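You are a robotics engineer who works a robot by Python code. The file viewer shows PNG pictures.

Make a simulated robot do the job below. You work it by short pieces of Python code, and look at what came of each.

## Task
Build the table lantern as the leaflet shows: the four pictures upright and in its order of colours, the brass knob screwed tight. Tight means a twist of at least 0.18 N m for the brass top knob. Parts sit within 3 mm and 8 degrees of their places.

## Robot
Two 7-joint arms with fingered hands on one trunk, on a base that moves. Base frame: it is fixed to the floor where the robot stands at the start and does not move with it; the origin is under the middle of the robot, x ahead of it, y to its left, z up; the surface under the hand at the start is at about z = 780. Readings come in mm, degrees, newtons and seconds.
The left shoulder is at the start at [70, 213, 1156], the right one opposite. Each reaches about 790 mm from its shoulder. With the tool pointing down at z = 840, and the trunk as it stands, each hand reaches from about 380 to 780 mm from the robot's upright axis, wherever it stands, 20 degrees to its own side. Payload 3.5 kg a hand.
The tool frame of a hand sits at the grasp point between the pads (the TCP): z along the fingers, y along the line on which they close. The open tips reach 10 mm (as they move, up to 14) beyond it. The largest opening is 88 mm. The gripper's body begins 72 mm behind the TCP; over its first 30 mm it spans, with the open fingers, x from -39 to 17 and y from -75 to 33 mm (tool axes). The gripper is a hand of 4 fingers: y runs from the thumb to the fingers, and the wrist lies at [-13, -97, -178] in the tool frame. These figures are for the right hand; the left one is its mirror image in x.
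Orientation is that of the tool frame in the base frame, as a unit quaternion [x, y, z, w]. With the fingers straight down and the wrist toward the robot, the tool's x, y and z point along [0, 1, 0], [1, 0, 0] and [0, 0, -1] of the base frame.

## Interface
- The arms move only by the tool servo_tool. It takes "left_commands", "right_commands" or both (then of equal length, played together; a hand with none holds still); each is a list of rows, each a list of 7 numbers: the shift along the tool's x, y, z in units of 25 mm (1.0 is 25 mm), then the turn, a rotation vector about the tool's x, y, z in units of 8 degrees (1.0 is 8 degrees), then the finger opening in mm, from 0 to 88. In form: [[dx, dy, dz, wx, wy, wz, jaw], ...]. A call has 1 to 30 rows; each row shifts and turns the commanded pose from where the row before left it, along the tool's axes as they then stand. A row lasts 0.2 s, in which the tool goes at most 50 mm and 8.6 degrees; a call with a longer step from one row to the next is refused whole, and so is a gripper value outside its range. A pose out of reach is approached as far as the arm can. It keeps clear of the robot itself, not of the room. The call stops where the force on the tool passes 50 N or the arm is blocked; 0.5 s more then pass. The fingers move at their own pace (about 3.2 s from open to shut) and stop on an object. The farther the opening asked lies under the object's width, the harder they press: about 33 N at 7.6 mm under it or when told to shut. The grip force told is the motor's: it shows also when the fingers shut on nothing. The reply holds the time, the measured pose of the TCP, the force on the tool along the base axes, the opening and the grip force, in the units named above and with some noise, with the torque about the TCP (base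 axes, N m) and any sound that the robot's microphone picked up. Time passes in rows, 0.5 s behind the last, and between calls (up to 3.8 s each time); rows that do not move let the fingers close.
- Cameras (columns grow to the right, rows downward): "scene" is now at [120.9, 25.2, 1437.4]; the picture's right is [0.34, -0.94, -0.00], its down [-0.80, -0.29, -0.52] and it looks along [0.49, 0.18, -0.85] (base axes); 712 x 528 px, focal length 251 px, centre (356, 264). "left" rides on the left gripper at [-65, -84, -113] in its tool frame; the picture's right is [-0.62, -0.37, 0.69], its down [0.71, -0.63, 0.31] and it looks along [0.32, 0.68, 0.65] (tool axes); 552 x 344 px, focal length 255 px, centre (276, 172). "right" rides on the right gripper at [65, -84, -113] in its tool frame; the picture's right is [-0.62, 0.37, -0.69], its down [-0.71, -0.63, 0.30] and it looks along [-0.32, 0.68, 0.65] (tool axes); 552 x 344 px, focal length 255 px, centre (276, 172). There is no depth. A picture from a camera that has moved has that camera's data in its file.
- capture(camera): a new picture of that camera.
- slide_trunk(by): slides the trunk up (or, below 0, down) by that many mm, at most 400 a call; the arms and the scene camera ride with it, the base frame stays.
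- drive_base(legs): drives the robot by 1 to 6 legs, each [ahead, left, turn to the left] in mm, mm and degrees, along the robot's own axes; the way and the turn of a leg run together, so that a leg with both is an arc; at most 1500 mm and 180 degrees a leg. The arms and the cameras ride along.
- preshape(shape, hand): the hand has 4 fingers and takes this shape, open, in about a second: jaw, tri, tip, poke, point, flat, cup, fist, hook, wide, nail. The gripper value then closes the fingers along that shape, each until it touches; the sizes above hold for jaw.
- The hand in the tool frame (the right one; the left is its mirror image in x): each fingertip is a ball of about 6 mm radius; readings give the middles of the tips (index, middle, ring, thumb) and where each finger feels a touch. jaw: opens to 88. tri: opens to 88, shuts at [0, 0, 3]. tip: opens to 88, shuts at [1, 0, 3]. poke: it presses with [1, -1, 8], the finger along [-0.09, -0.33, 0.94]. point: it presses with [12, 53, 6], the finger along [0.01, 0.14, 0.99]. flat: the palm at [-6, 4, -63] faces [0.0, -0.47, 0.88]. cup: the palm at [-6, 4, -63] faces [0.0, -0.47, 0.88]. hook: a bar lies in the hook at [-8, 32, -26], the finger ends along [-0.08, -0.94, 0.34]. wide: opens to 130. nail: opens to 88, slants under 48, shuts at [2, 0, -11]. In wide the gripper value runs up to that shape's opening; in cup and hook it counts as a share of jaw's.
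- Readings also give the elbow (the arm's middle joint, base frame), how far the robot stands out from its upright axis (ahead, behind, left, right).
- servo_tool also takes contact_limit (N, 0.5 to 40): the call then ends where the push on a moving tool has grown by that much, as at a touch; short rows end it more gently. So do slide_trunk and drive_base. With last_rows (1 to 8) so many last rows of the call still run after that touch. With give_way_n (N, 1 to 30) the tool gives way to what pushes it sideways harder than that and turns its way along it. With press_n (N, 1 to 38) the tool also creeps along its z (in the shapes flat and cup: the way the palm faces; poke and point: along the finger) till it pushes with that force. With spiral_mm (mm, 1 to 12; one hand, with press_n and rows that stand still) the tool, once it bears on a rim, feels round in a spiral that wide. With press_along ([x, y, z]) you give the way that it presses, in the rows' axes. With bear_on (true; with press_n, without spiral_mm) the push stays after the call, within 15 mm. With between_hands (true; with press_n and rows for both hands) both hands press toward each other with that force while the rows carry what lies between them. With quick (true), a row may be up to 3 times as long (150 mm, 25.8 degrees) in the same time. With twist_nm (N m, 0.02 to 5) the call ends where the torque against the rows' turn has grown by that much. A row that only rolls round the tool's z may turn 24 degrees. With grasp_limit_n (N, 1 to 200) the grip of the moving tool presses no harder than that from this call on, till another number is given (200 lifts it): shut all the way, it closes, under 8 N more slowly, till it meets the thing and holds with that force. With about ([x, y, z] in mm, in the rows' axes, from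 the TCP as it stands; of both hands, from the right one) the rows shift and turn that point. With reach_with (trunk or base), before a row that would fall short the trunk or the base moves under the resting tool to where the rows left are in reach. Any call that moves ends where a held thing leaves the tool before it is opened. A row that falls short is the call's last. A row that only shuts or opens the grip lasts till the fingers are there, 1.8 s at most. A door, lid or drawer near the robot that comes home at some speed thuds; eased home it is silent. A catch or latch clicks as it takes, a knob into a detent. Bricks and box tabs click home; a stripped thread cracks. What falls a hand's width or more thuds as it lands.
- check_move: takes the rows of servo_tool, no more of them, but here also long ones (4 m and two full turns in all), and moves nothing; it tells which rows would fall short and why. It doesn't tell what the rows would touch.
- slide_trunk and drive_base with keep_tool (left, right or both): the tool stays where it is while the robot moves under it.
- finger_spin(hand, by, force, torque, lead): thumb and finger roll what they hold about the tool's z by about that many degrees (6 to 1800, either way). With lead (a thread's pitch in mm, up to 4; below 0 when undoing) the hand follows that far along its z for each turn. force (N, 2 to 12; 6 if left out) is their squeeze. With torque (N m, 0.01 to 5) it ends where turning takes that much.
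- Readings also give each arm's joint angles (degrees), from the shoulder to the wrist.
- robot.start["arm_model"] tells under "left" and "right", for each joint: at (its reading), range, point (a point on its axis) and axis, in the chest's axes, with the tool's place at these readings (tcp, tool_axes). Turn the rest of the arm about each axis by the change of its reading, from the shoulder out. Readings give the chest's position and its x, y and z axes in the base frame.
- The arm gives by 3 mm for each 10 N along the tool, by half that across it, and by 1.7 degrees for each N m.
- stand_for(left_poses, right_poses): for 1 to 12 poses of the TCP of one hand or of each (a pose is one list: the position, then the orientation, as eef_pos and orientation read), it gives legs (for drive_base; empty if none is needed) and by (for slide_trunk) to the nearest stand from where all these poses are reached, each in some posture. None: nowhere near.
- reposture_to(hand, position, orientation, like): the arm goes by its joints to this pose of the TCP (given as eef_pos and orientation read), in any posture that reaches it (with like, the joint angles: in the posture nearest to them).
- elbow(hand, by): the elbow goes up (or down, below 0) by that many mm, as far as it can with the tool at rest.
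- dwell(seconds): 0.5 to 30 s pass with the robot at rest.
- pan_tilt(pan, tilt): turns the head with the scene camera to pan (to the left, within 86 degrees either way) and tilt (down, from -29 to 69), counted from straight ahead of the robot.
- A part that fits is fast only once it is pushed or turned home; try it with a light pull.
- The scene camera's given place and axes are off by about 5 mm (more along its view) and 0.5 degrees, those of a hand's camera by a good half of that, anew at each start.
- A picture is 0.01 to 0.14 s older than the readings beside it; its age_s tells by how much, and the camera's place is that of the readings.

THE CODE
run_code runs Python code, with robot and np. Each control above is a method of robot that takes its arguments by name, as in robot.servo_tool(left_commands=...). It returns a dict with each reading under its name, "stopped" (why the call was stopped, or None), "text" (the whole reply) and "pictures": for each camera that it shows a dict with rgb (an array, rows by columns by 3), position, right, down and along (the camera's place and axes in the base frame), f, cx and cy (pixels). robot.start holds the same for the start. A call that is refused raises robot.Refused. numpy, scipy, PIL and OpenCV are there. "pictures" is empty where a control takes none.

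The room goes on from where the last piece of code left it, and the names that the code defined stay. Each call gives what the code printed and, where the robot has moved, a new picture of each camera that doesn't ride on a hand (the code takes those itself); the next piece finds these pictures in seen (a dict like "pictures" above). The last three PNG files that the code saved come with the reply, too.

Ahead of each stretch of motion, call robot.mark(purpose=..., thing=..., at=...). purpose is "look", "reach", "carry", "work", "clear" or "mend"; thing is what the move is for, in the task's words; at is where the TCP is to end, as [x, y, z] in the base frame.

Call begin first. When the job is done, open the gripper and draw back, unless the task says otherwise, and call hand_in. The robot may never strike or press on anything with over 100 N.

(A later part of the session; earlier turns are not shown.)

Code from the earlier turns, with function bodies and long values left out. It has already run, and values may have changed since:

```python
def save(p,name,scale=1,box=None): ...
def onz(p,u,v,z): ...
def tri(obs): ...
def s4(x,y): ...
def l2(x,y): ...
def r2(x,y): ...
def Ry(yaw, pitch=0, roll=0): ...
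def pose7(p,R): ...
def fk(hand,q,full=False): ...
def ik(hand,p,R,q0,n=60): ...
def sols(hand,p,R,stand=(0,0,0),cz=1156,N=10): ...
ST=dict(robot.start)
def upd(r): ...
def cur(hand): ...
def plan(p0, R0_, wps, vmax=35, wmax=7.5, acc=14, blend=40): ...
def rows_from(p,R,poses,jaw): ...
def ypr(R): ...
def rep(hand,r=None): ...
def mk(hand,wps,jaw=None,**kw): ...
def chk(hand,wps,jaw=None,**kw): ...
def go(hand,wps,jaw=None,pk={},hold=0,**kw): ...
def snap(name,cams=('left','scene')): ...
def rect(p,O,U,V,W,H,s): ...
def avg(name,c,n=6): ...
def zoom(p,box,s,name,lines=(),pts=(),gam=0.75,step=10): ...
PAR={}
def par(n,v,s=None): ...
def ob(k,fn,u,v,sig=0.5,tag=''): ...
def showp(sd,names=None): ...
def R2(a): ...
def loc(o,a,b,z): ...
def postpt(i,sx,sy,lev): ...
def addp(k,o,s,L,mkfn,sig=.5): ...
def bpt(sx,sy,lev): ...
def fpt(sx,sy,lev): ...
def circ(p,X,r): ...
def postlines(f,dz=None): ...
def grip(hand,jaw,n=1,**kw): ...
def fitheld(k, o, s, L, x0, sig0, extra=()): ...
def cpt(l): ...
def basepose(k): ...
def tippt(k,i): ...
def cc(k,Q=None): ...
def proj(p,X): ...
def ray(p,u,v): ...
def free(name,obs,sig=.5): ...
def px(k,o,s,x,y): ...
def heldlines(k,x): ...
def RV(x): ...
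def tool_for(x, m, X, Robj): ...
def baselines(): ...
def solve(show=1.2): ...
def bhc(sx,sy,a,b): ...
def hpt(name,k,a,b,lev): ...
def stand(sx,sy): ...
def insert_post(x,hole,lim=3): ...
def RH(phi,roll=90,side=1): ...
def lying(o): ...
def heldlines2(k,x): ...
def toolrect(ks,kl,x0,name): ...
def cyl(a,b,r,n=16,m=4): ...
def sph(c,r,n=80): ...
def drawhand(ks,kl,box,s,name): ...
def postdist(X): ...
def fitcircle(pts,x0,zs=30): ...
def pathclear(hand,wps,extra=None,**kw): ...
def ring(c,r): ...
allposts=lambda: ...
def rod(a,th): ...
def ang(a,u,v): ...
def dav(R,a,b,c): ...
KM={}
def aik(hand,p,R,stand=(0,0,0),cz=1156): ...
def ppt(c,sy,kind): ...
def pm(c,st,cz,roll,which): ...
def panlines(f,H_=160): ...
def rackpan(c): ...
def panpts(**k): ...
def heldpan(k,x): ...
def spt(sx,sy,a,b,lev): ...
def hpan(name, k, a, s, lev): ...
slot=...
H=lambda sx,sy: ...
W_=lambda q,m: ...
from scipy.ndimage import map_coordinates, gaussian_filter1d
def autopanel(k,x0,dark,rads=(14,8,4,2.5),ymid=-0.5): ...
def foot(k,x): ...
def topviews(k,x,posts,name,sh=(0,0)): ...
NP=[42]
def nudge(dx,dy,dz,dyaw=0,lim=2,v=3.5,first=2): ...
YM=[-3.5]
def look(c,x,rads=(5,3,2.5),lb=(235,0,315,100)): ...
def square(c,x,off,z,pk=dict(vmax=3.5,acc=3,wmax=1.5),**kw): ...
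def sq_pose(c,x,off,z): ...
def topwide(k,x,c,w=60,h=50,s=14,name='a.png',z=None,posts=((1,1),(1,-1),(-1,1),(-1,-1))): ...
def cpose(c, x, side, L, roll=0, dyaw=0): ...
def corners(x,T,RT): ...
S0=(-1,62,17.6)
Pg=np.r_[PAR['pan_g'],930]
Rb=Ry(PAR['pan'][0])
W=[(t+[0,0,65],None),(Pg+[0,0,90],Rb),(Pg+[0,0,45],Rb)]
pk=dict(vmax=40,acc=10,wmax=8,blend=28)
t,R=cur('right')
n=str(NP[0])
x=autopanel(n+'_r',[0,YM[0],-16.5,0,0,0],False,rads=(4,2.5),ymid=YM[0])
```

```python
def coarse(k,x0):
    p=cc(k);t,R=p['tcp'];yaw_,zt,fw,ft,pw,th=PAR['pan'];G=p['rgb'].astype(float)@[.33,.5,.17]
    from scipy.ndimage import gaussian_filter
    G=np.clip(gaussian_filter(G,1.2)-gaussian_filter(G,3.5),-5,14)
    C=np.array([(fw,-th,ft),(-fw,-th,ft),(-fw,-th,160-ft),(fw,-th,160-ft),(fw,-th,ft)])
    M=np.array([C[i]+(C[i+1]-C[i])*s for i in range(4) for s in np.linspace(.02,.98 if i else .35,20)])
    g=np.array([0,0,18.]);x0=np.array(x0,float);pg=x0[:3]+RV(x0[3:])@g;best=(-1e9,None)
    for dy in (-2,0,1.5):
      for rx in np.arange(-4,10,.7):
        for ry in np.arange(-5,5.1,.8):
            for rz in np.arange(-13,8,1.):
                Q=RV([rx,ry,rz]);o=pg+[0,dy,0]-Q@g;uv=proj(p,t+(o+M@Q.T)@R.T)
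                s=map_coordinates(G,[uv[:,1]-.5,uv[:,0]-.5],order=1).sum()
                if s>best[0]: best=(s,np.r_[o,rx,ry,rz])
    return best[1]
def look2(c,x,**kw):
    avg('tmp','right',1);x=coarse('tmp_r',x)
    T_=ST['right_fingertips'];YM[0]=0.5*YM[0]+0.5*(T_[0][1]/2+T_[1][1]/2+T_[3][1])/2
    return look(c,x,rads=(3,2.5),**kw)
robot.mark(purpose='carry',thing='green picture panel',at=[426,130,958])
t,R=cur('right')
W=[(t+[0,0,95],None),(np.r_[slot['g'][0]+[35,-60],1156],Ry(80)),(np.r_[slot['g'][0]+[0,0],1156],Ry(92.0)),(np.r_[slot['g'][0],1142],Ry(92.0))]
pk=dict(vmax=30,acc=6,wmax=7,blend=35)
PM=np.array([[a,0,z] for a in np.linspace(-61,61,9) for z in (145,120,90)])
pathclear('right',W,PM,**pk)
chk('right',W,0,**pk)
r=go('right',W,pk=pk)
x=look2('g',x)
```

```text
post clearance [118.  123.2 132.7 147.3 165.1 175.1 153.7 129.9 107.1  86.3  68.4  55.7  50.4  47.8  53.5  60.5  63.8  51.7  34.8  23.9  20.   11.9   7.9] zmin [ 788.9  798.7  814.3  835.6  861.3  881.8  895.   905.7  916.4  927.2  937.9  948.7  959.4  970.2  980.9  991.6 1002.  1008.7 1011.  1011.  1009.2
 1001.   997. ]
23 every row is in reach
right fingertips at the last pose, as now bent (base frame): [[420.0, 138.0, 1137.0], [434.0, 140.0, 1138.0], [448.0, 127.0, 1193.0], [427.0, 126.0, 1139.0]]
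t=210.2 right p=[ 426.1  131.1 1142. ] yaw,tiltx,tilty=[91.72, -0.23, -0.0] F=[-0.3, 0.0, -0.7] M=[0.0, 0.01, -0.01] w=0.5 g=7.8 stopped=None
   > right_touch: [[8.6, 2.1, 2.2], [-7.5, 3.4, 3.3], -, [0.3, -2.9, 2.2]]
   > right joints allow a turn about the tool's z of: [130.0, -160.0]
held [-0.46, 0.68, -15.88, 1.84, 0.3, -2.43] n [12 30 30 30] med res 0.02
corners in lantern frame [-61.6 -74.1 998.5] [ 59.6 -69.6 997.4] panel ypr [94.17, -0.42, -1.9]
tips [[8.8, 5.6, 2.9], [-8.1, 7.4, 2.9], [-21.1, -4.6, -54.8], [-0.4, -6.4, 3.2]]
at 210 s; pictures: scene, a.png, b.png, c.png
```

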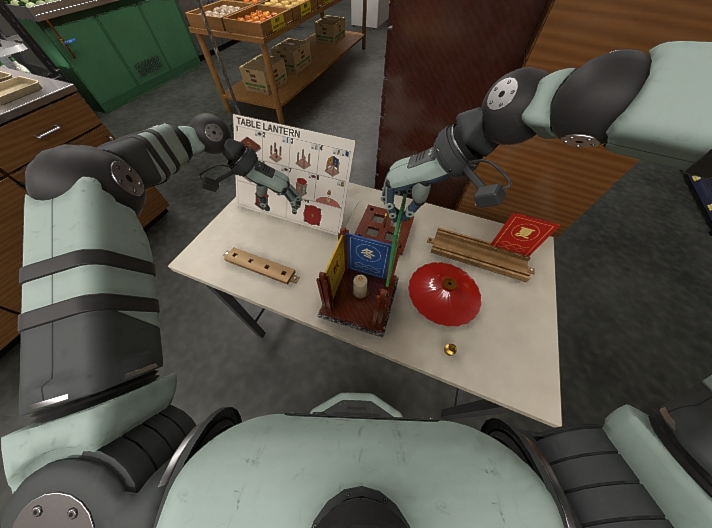

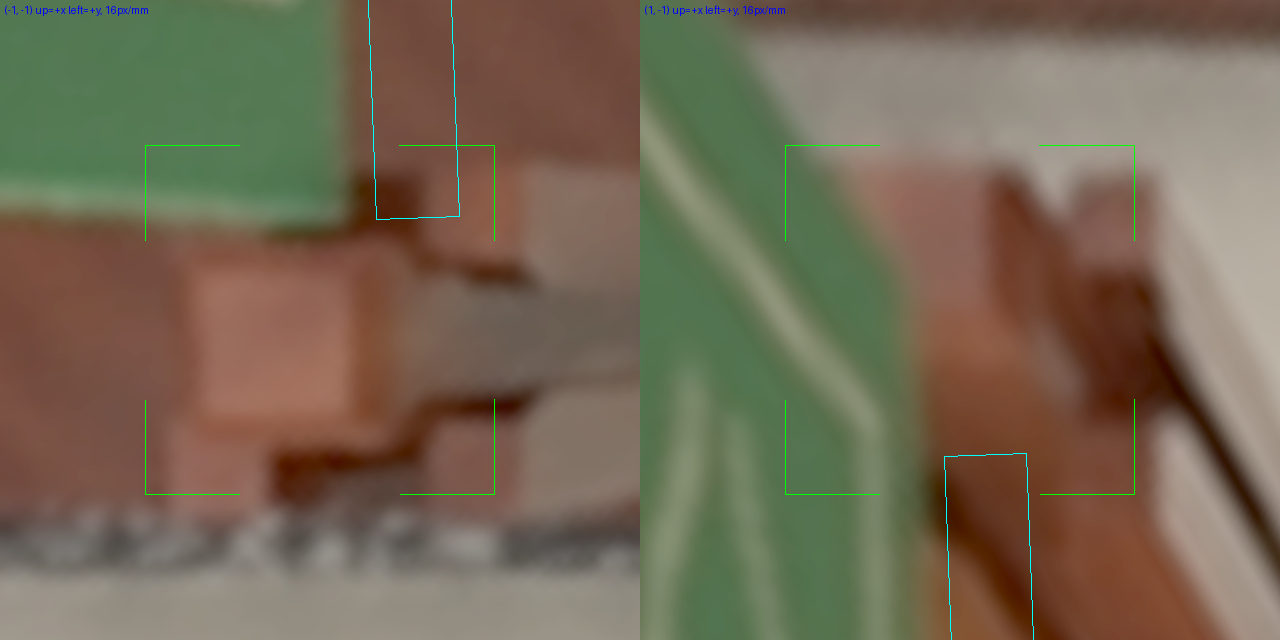

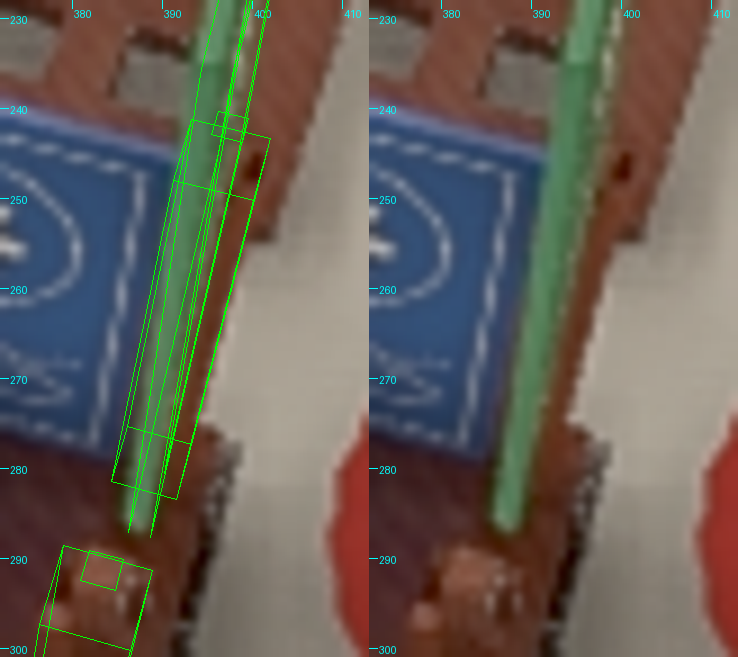

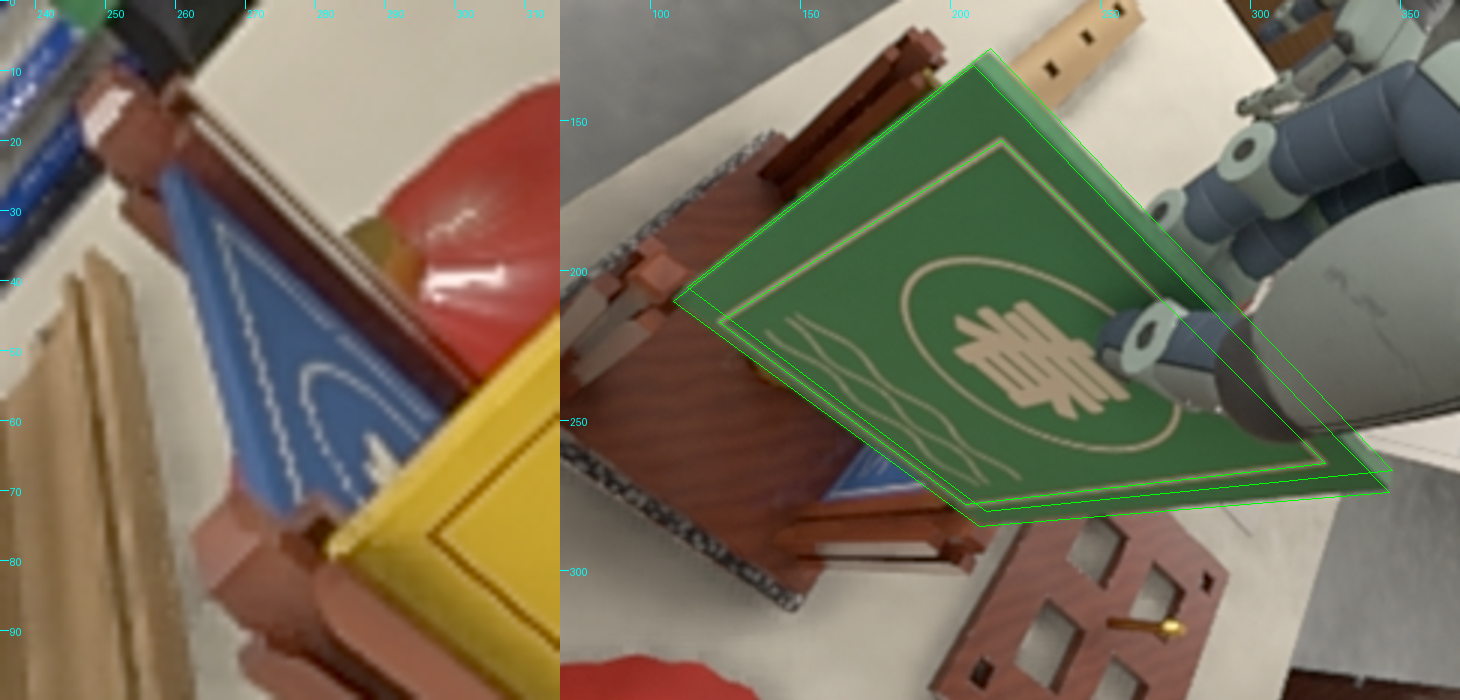

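```python
W=[cpose('g',x,1,[-62.1,-69.6,992],0),cpose('g',x,1,[-62.1,-69.6,978.8],0)]
pk=dict(vmax=4.5,acc=3,wmax=2.0,blend=2)
r=go('right',W,pk=pk)
x=look2('g',x)
```

```text
t=211.9 right p=[ 425.3  129.7 1122.9] yaw,tiltx,tilty=[89.32, 0.58, 1.83] F=[-0.4, 0.5, -0.8] M=[-0.02, 0.0, -0.04] w=0.5 g=7.5 stopped=None
   > right_touch: [[7.9, 2.0, 3.3], [-8.2, 2.8, 3.3], -, [0.4, -3.2, 3.0]]
   > right joints allow a turn about the tool's z of: [140.0, -160.0]
held [-0.54, 0.71, -15.88, 2.0, 0.59, -2.51] n [12 29 30 30] med res 0.02
corners in lantern frame [-61.3 -68.9 978.8] [ 60.  -69.2 978.8] panel ypr [91.84, -0.0, -0.19]
tips [[8.8, 5.6, 2.9], [-8.1, 7.4, 2.9], [-21.1, -4.6, -54.8], [-0.4, -6.4, 3.2]]
at 212 s; pictures: scene, a.png, b.png, c.png
```

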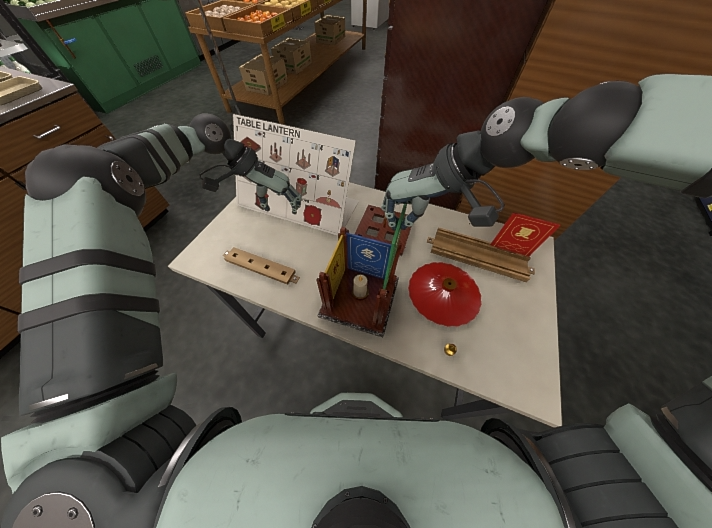

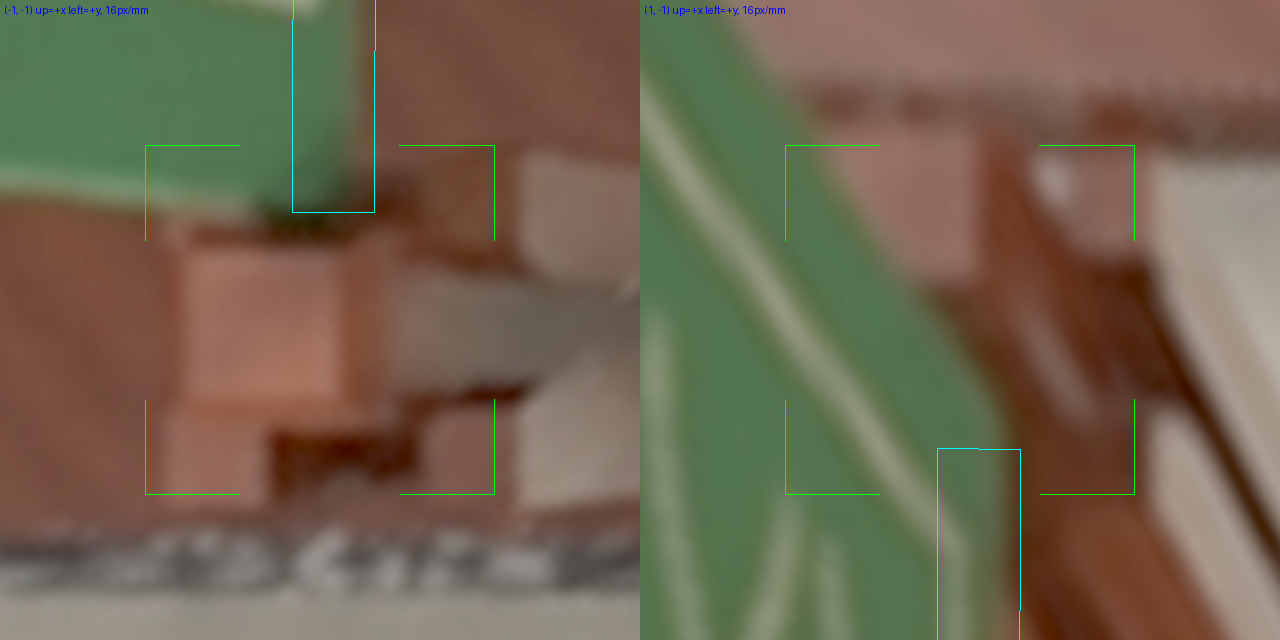

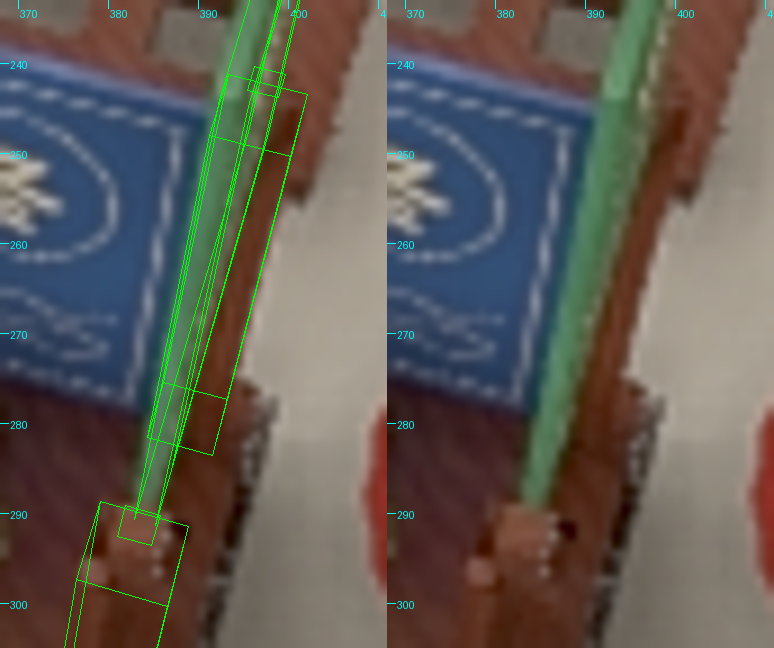

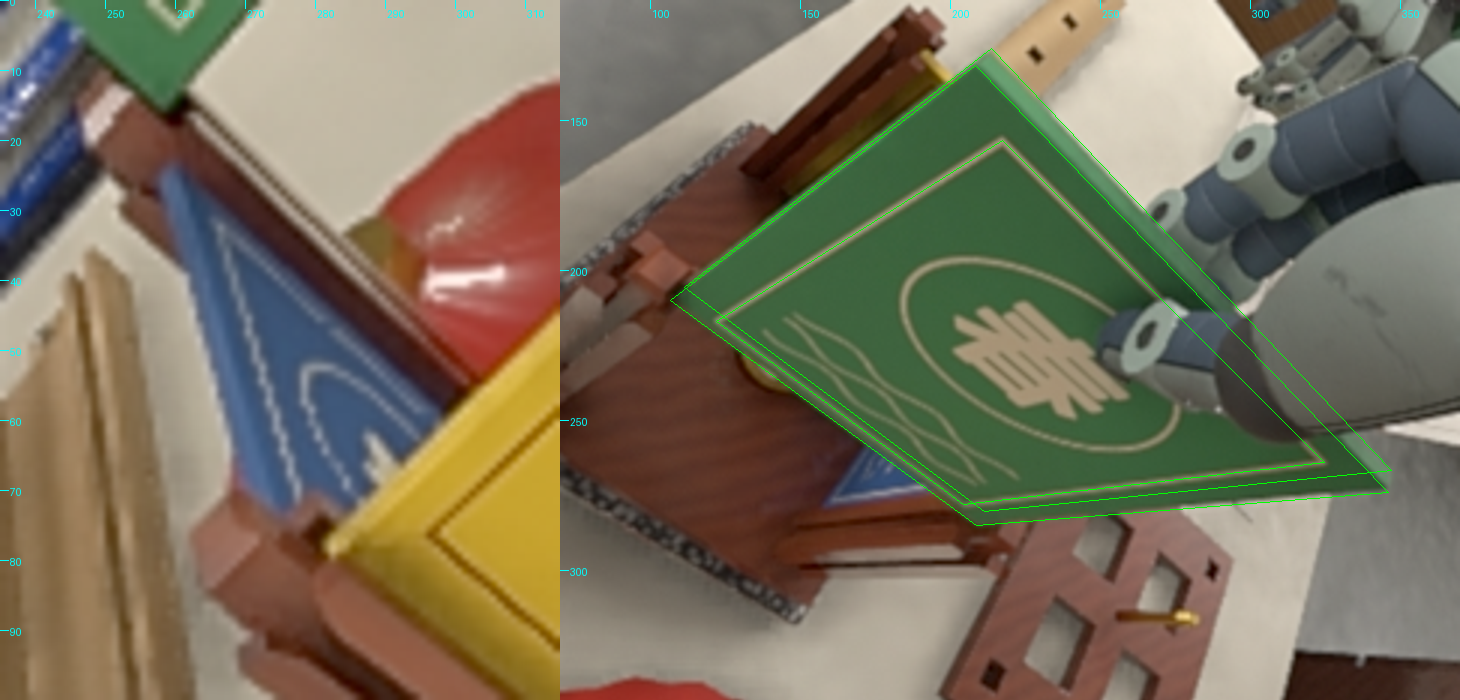

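```python
t,R=cur('right')
r=go('right',[(t+[0,-0.3,-7.5],None)],pk=dict(vmax=4,acc=3))
x=look2('g',x)
```

```text
t=212.7 right p=[ 426.1  129.5 1115.5] yaw,tiltx,tilty=[89.32, 0.58, 1.83] F=[-0.1, 0.2, -0.2] M=[0.02, -0.02, -0.03] w=0.5 g=8.3 stopped=None
   > right_touch: [[6.5, 1.3, 2.4], [-8.0, 3.2, 1.8], -, [0.2, -3.7, 3.0]]
   > right joints allow a turn about the tool's z of: [140.0, -150.0]
held [-0.53, 0.77, -15.84, 2.07, 0.49, -2.5] n [12 29 30 30] med res 0.02
corners in lantern frame [-60.4 -69.2 971.3] [ 60.9 -69.6 971.4] panel ypr [91.83, 0.03, -0.25]
tips [[8.8, 5.6, 2.9], [-8.1, 7.4, 2.9], [-21.1, -4.6, -54.8], [-0.4, -6.4, 3.2]]
at 213 s; pictures: scene, a.png, b.png, c.png
```

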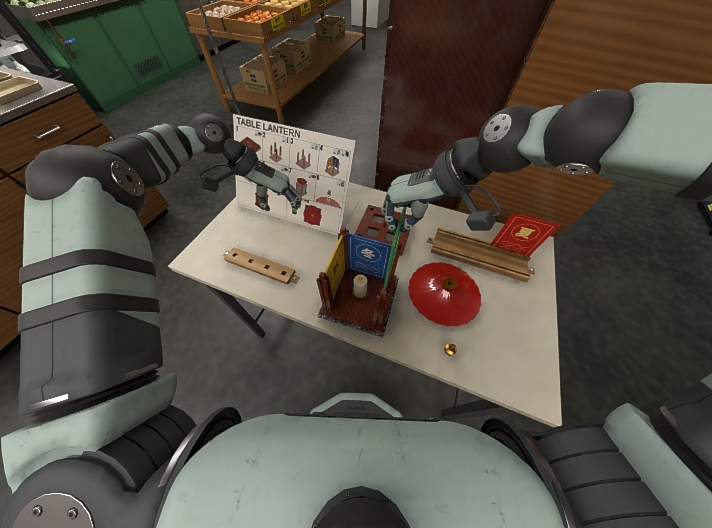

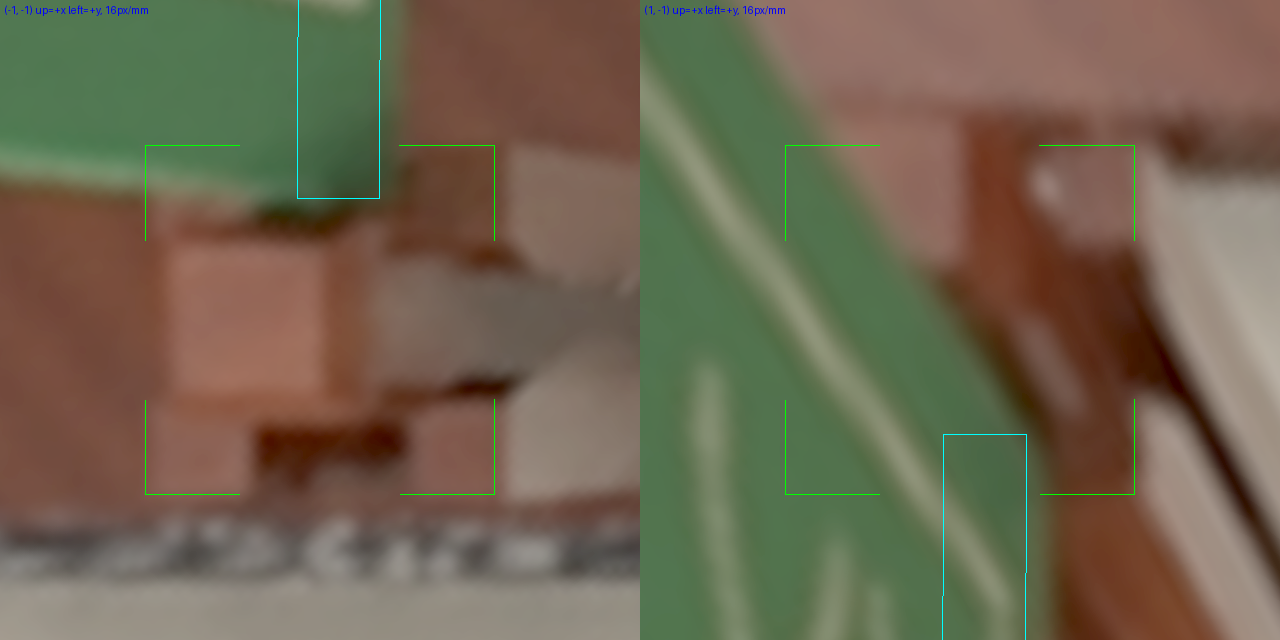

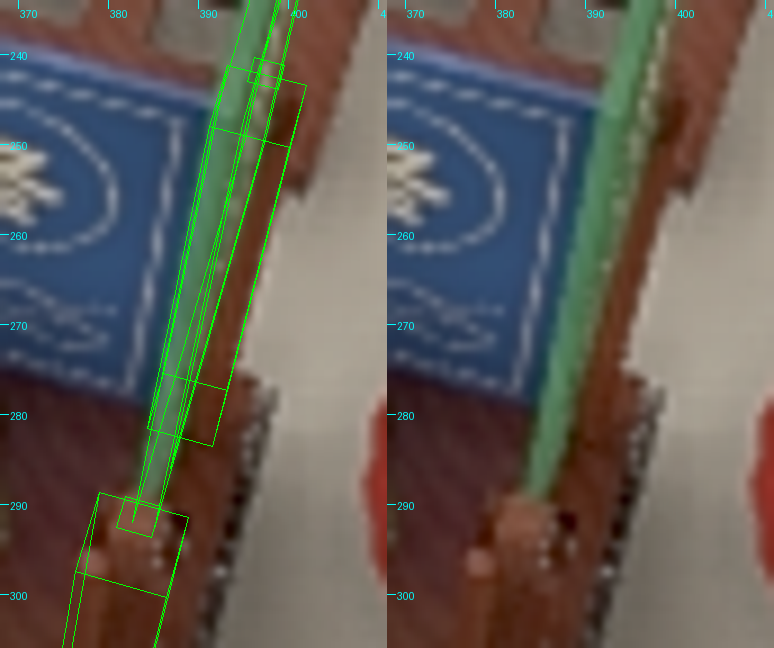

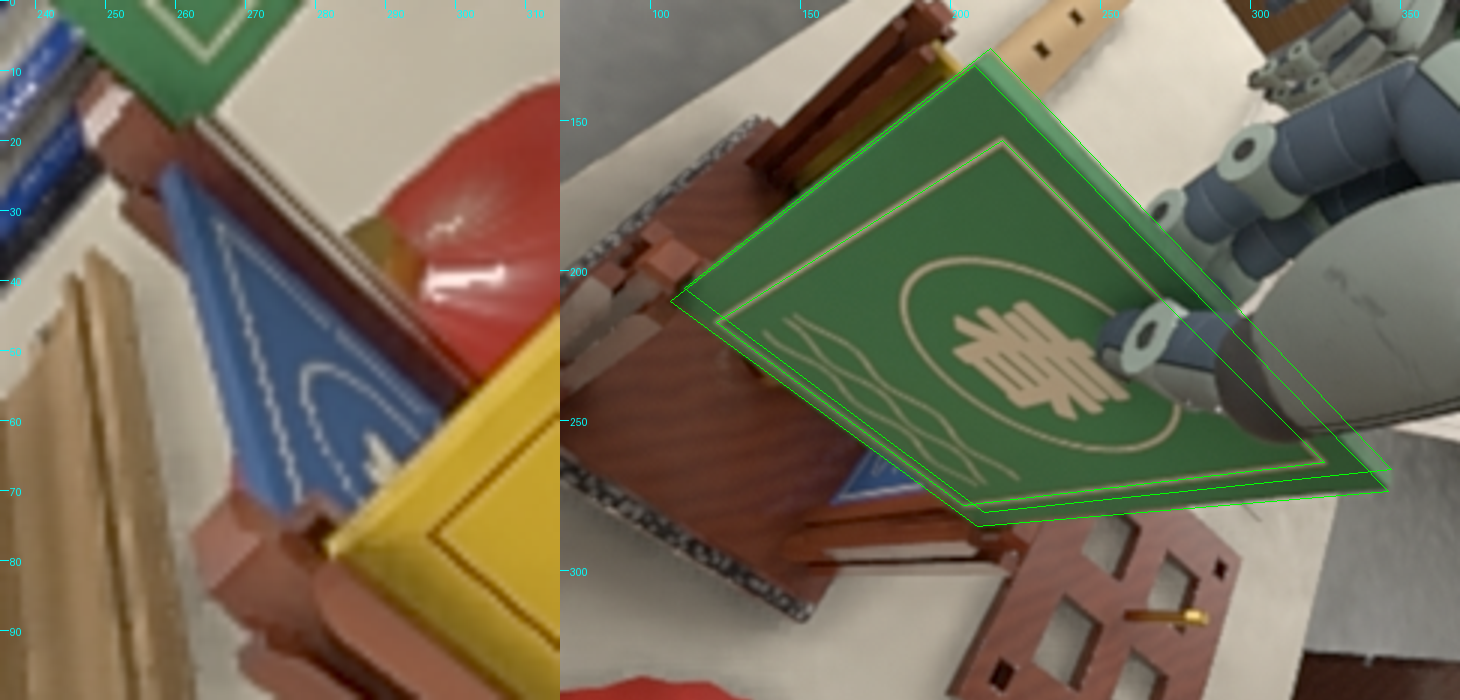

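```python
t,R=cur('right')
W=[(t+[0,0.6,-145],None)]
chk('right',W,0,vmax=10,acc=4)
r=go('right',W,pk=dict(vmax=10,acc=4))
t,R=cur('right')
r=go('right',[(t+[0,0,-16],None)],pk=dict(vmax=4,acc=4),contact_limit=2)
x=look2('g',x)
```

```text
17 every row is in reach
right fingertips at the last pose, as now bent (base frame): [[417.0, 136.0, 967.0], [433.0, 137.0, 967.0], [446.0, 124.0, 1025.0], [425.0, 123.0, 967.0]]
t=216.4 right p=[425.4 129.5 971.4] yaw,tiltx,tilty=[89.32, 0.7, 1.83] F=[0.5, 0.5, -1.0] M=[0.0, 0.0, 0.0] w=0.0 g=7.9 stopped=None
   > right_touch: [[7.4, 1.7, 2.6], [-8.0, 3.7, 3.4], -, [0.6, -2.4, 3.2]]
   > right joints allow a turn about the tool's z of: [130.0, -130.0]
t=218.1 right p=[425.3 130.8 957.2] yaw,tiltx,tilty=[89.32, 0.58, 1.83] F=[-0.9, -0.8, 0.8] M=[-0.01, 0.03, 0.03] w=0.0 g=8.1 stopped=stopped in row 5 (right hand): the force on the tool changed by as much as was asked; the commanded pose now lies on the row's line, as far along as the tool got
   > right_touch: [[7.8, 2.5, 3.4], [-7.6, 3.1, 2.6], -, [-0.6, -3.4, 3.1]]
   > right joints allow a turn about the tool's z of: [120.0, -130.0]
   > stopped in row 5 (right hand): the force on the tool changed by as much as was asked; the commanded pose now lies on the row's line, as far along as the tool got
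held [-1.05, 0.57, -15.92, 1.84, 0.43, -2.67] n [12 30 30 30] med res 0.05
corners in lantern frame [-60.3 -67.7 813. ] [ 60.9 -67.7 813.3] panel ypr [92.0, 0.15, -0.04]
tips [[7.1, 6.2, 3.0], [-8.1, 7.4, 2.9], [-21.1, -4.6, -54.8], [-0.4, -6.4, 3.2]]
at 218 s; pictures: scene, a.png, b.png, c.png
```

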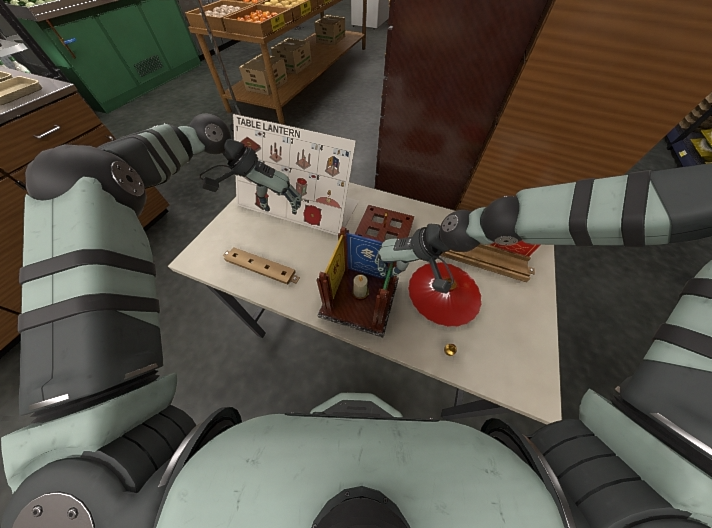

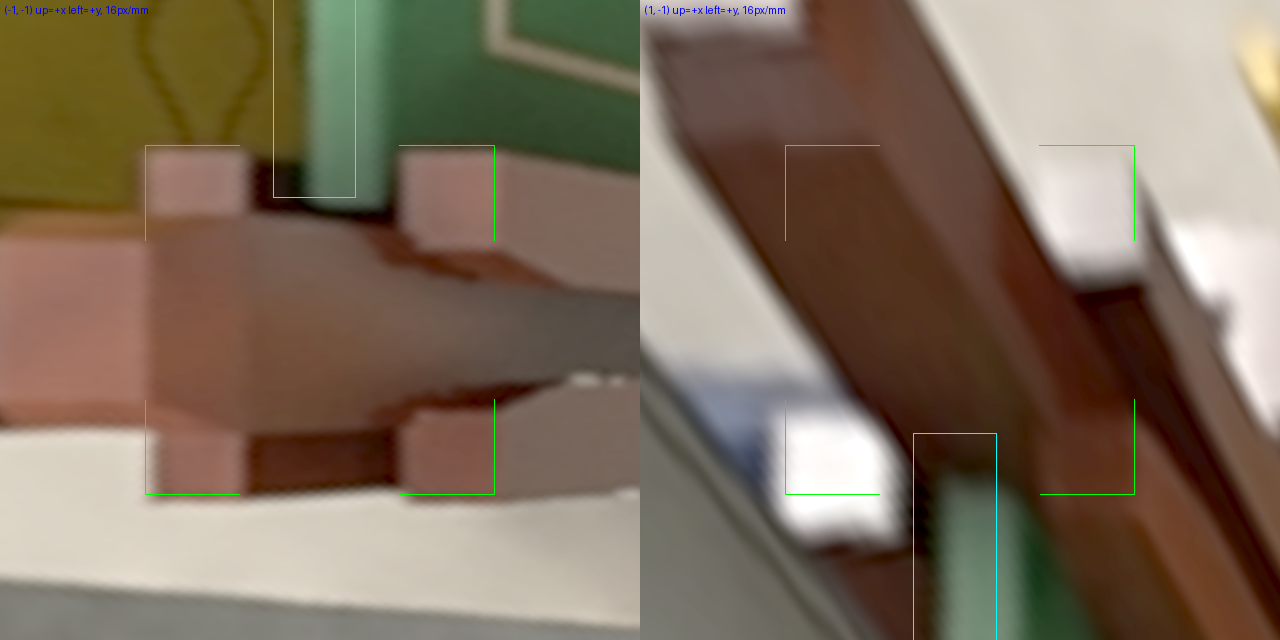

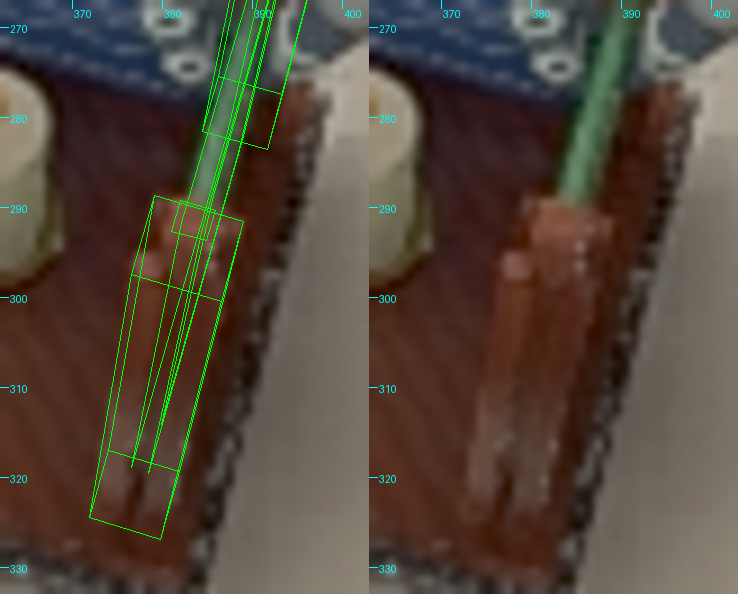

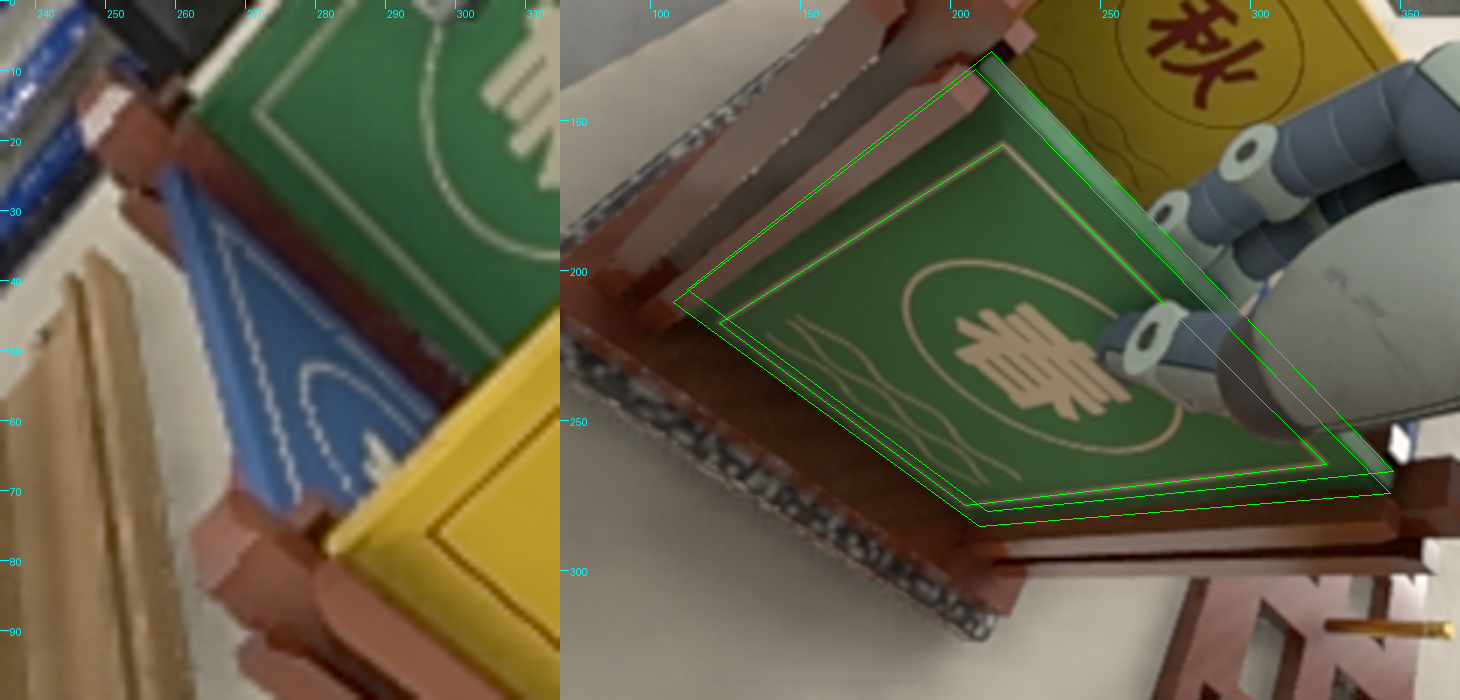

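```python
t,R=cur('right')
Pr=np.r_[PAR['pan_r'],930]
W=[(t+[0,0,68],None),(Pr+[0,0,90],Rb),(Pr+[0,0,45],Rb)]
pk=dict(vmax=40,acc=10,wmax=8,blend=28)
chk('right',W,32,**pk);pathclear('right',W,**pk)
robot.mark(purpose='clear',thing='green picture panel',at=(t+[0,0,68]).tolist())
grip('right',32,1)
robot.mark(purpose='reach',thing='red picture panel',at=Pr.tolist())
r=go('right',W,32,pk=pk)
n=str(NP[0]);NP[0]+=1
for cam in ('right','left','scene'): avg(n,cam,3)
t,R=cur('right')
zoom(cc(n+'_r'),(0,0,552,344),2,'a.png',rackpan('r')+[[t,Pr]],step=50)
zoom(cc(n+'_s'),(300,210,420,345),7,'b.png',allposts(),gam=.7)
print(n)
```

```text
18 every row is in reach
right fingertips at the last pose, as now bent (base frame): [[747.0, -199.0, 971.0], [748.0, -214.0, 971.0], [737.0, -226.0, 1029.0], [734.0, -205.0, 971.0]]
post clearance [ 35.7  42.   59.5  51.   36.8  44.6  72.  110.2 151.1 194.2 232.  247.1 267.4 289.7 310.9 309.5 302.1 299.2] zmin [ 962.9  979.8 1005.6 1023.1 1023.4 1023.  1022.6 1022.3 1022.  1021.6 1021.3 1021.  1020.7 1020.4 1017.   998.9  982.   975. ]
t=219.9 right p=[425.3 130.5 957.2] yaw,tiltx,tilty=[89.32, 0.58, 1.83] F=[0.4, 0.4, -0.3] M=[0.0, 0.02, 0.02] w=29.1 g=0.1 stopped=None
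   > left_mean force: [-0.08, 0.0, 0.33]
   > right_mean force: [0.21, 0.15, 0.35]
   > right joints allow a turn about the tool's z of: [120.0, -130.0]
   tips [[6.7, 22.4, 3.5], [-8.2, 22.2, 4.1], [-21.1, -6.3, -46.7], [-0.5, -22.8, 3.1]]
t=224.0 right p=[ 741.1 -206.5  974.1] yaw,tiltx,tilty=[-2.11, -0.41, -0.07] F=[-0.1, -0.1, -0.6] M=[-0.03, -0.02, -0.03] w=29.2 g=0.0 stopped=None
   > right joints allow a turn about the tool's z of: [60.0, -50.0]
75
at 224 s; pictures: scene, a.png, b.png
```

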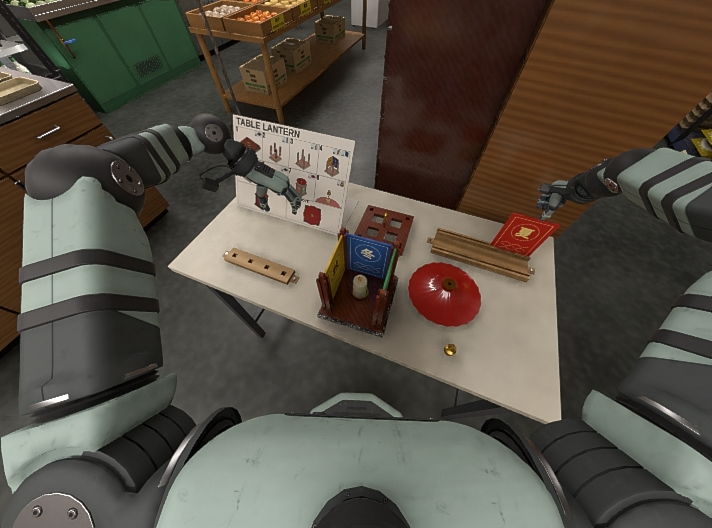

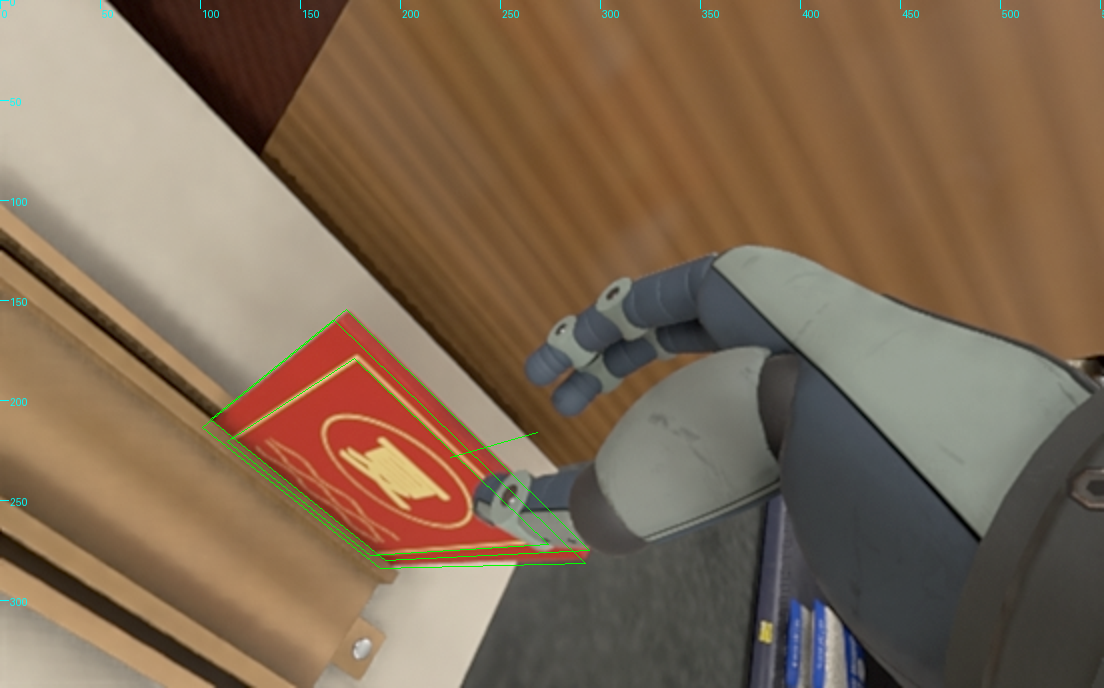

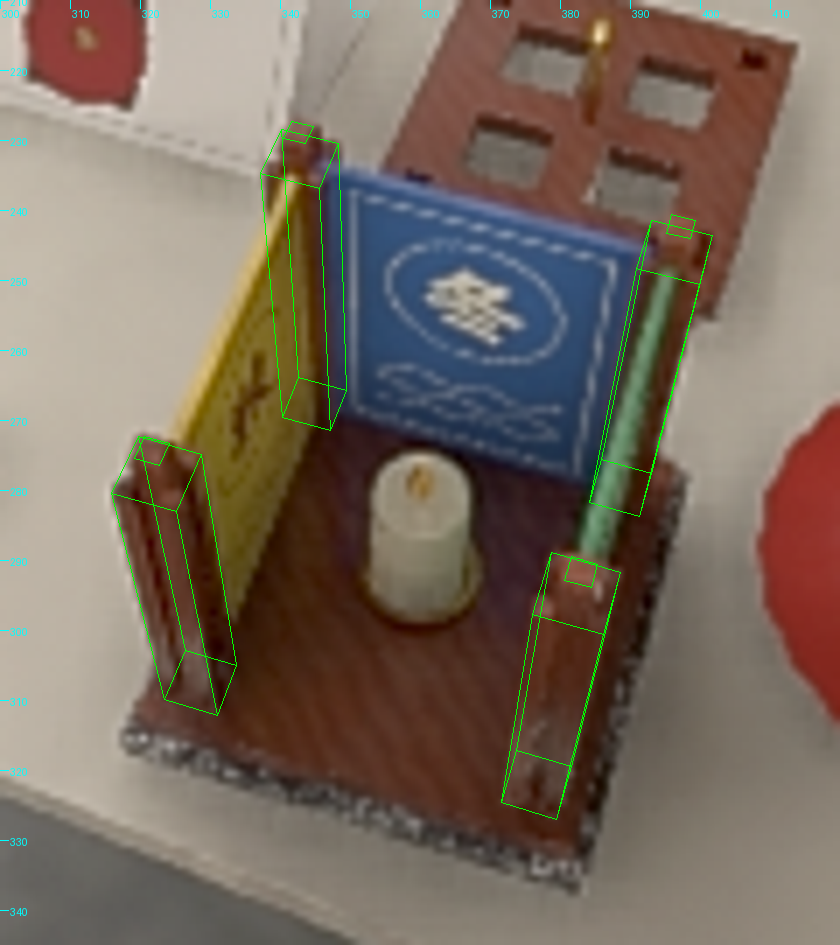

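```python
r=go('right',[(Pr+[0,0.8,0],Rb)],pk=dict(vmax=16,acc=8))
grip('right',0,4,grasp_limit_n=8)
n=str(NP[0]);NP[0]+=1
avg(n,'right',3)
YM[0]=(ST['right_fingertips'][0][1]/2+ST['right_fingertips'][1][1]/2+ST['right_fingertips'][3][1])/2
x=autopanel(n+'_r',[0,YM[0],-16.5,0,0,0],False,rads=(4,2.5),ymid=YM[0])
zoom(cc(n+'_r'),(0,0,552,344),2,'a.png',heldpan(n+'_r',x),step=50)
t,R=cur('right')
W=[(t+[0,0,95],None),([520,-20,1140],Ry(90)),(np.r_[slot['r'][0]+[10,-40],1156],Ry(165)),(np.r_[slot['r'][0]+[0,0],1156],Ry(180.5)),(np.r_[slot['r'][0],1142],Ry(180.5))]
pk=dict(vmax=32,acc=6,wmax=8,blend=35)
pathclear('right',W,PM,**pk)
chk('right',W+[(np.r_[slot['r'][0],957],Ry(184))],0,vmax=48,acc=20,wmax=12,blend=35)
print(aik('right',np.r_[slot['r'][0],957],Ry(182),S0))
```

```text
t=225.2 right p=[ 738.1 -204.   929.3] yaw,tiltx,tilty=[-2.11, 0.08, 0.08] F=[0.4, 0.1, 0.2] M=[-0.02, -0.01, -0.02] w=29.2 g=0.0 stopped=None
   > right joints allow a turn about the tool's z of: [60.0, -50.0]
t=227.3 right p=[ 738.1 -204.2  929.7] yaw,tiltx,tilty=[-2.11, 0.0, 0.16] F=[-0.1, -0.3, -0.6] M=[0.0, 0.0, 0.0] w=0.1 g=8.1 stopped=None
   > left_mean force: [-0.03, -0.02, -0.22]
   > right_mean force: [-0.03, -0.17, -0.07]
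   > right_touch: [[7.6, 2.8, 3.4], [-7.0, 3.3, 4.2], -, [-0.7, -1.6, 2.7]]
   > right joints allow a turn about the tool's z of: [60.0, -50.0]
   tips [[8.3, 7.0, 3.7], [-7.5, 7.6, 3.9], [-21.3, -6.4, -52.1], [0.3, -5.7, 2.6]]
held [-1.46, 0.93, -16.07, -0.02, -0.3, 0.08] n [13 29  0 30] med res 0.03
post clearance [283.8 286.8 292.1 300.5 310.4 313.1 308.9 285.1 259.9 236.6 215.7 197.3 181.7 169.3 159.9 151.8 145.7 132.9 110.7  83.6  55.9  30.9  20.3  39.6
  36.7  23.7  21.4  21.8  21.8  20.1  12.    7.9] zmin [ 788.6  798.5  814.2  835.7  861.4  882.   893.8  903.5  913.2  923.   932.7  942.4  952.1  961.9  971.6  981.3  990.1  995.5  997.6  999.3 1000.9
 1002.6 1004.2 1005.9 1007.6 1009.2 1010.5 1011.  1011.  1009.2 1001.1  997. ]
24 every row is in reach
right fingertips at the last pose, as now bent (base frame): [[352.0, 189.0, 950.0], [351.0, 204.0, 950.0], [363.0, 219.0, 1006.0], [364.0, 198.0, 951.0]]
(np.float64(19.71241667072212), array([ 118.5,   -3.3,   54.7,   82.6,   36.5,  -68.1, -151.4]), array([ 372.9,   -2.4, 1282.3]))
at 227 s; pictures: scene, a.png
```

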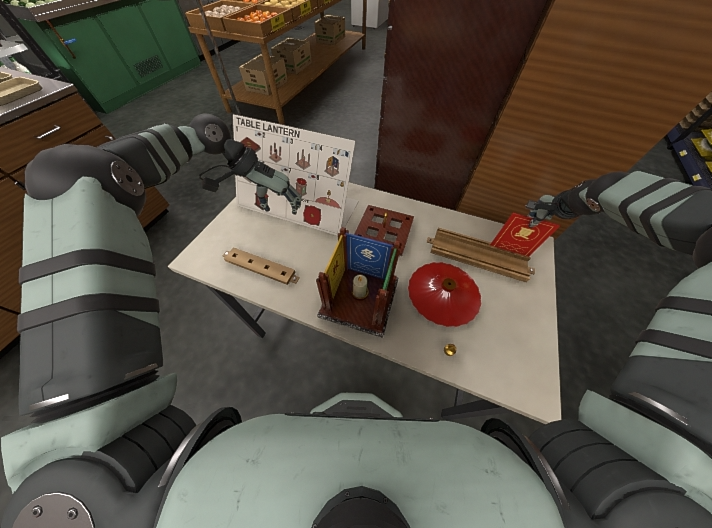

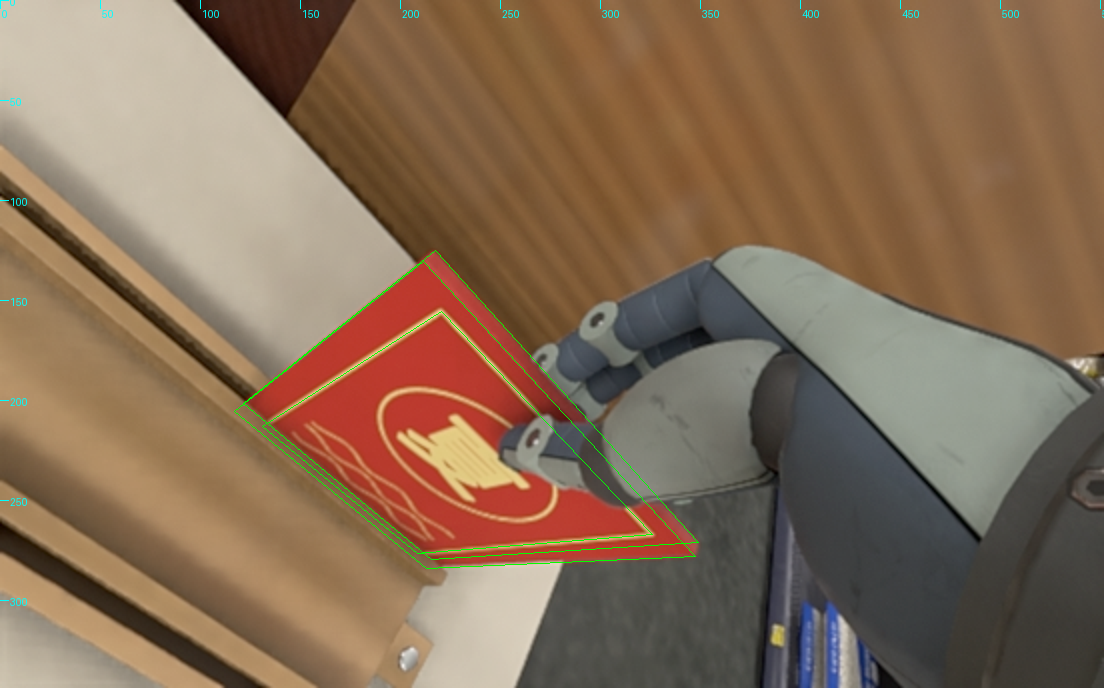

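```python
robot.mark(purpose='carry',thing='red picture panel',at=[356,196,957])
W=[(t+[0,0,95],None),([520,-20,1150],Ry(100)),(np.r_[slot['r'][0]+[10,-30],1160],Ry(172)),(np.r_[slot['r'][0]+[0,0],1157],Ry(180.5)),(np.r_[slot['r'][0],1142],Ry(180.5))]
pk=dict(vmax=35,acc=7,wmax=8.3,blend=35)
pathclear('right',W,PM,**pk)
print(len(mk('right',W,0,**pk)))
r=go('right',W,pk=pk)
x=look2('r',x)
```

```text
post clearance [284.  287.6 294.2 304.8 313.4 313.  300.2 275.2 252.1 231.3 213.1 197.5 184.8 175.  167.7 161.7 152.3 131.2 101.8  69.6  39.4  22.8  38.9  44.6
  30.2  25.5  24.5  21.9  12.7   7.9] zmin [ 789.4  801.2  819.9  845.5  872.4  889.2  899.3  909.4  919.5  929.6  939.7  949.8  959.9  970.   980.1  990.2  999.6 1005.1 1006.7 1007.9 1009.
 1010.2 1011.3 1012.5 1013.6 1014.6 1013.7 1011.1 1001.9  997. ]
30
t=234.3 right p=[ 357.   198.7 1139.2] yaw,tiltx,tilty=[-179.51, 0.08, -0.08] F=[0.7, 0.3, 0.1] M=[0.0, 0.06, -0.01] w=0.1 g=8.2 stopped=None
   > right_touch: [[6.3, 2.7, 2.7], [-7.0, 2.1, 3.7], -, [0.1, -1.9, 2.8]]
   > right joints allow a turn about the tool's z of: [200.0, -60.0]
held [-1.97, 0.44, -16.13, 0.75, 0.51, 1.9] n [13 30 30 30] med res 0.06
corners in lantern frame [-68.6 -57.7 996. ] [-61.3  63.3 994.7] panel ypr [178.59, 0.86, -0.65]
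tips [[7.0, 7.0, 3.1], [-7.0, 5.3, 4.6], [-21.8, -2.9, -55.2], [0.0, -6.0, 2.9]]
at 234 s; pictures: scene, a.png, b.png, c.png
```

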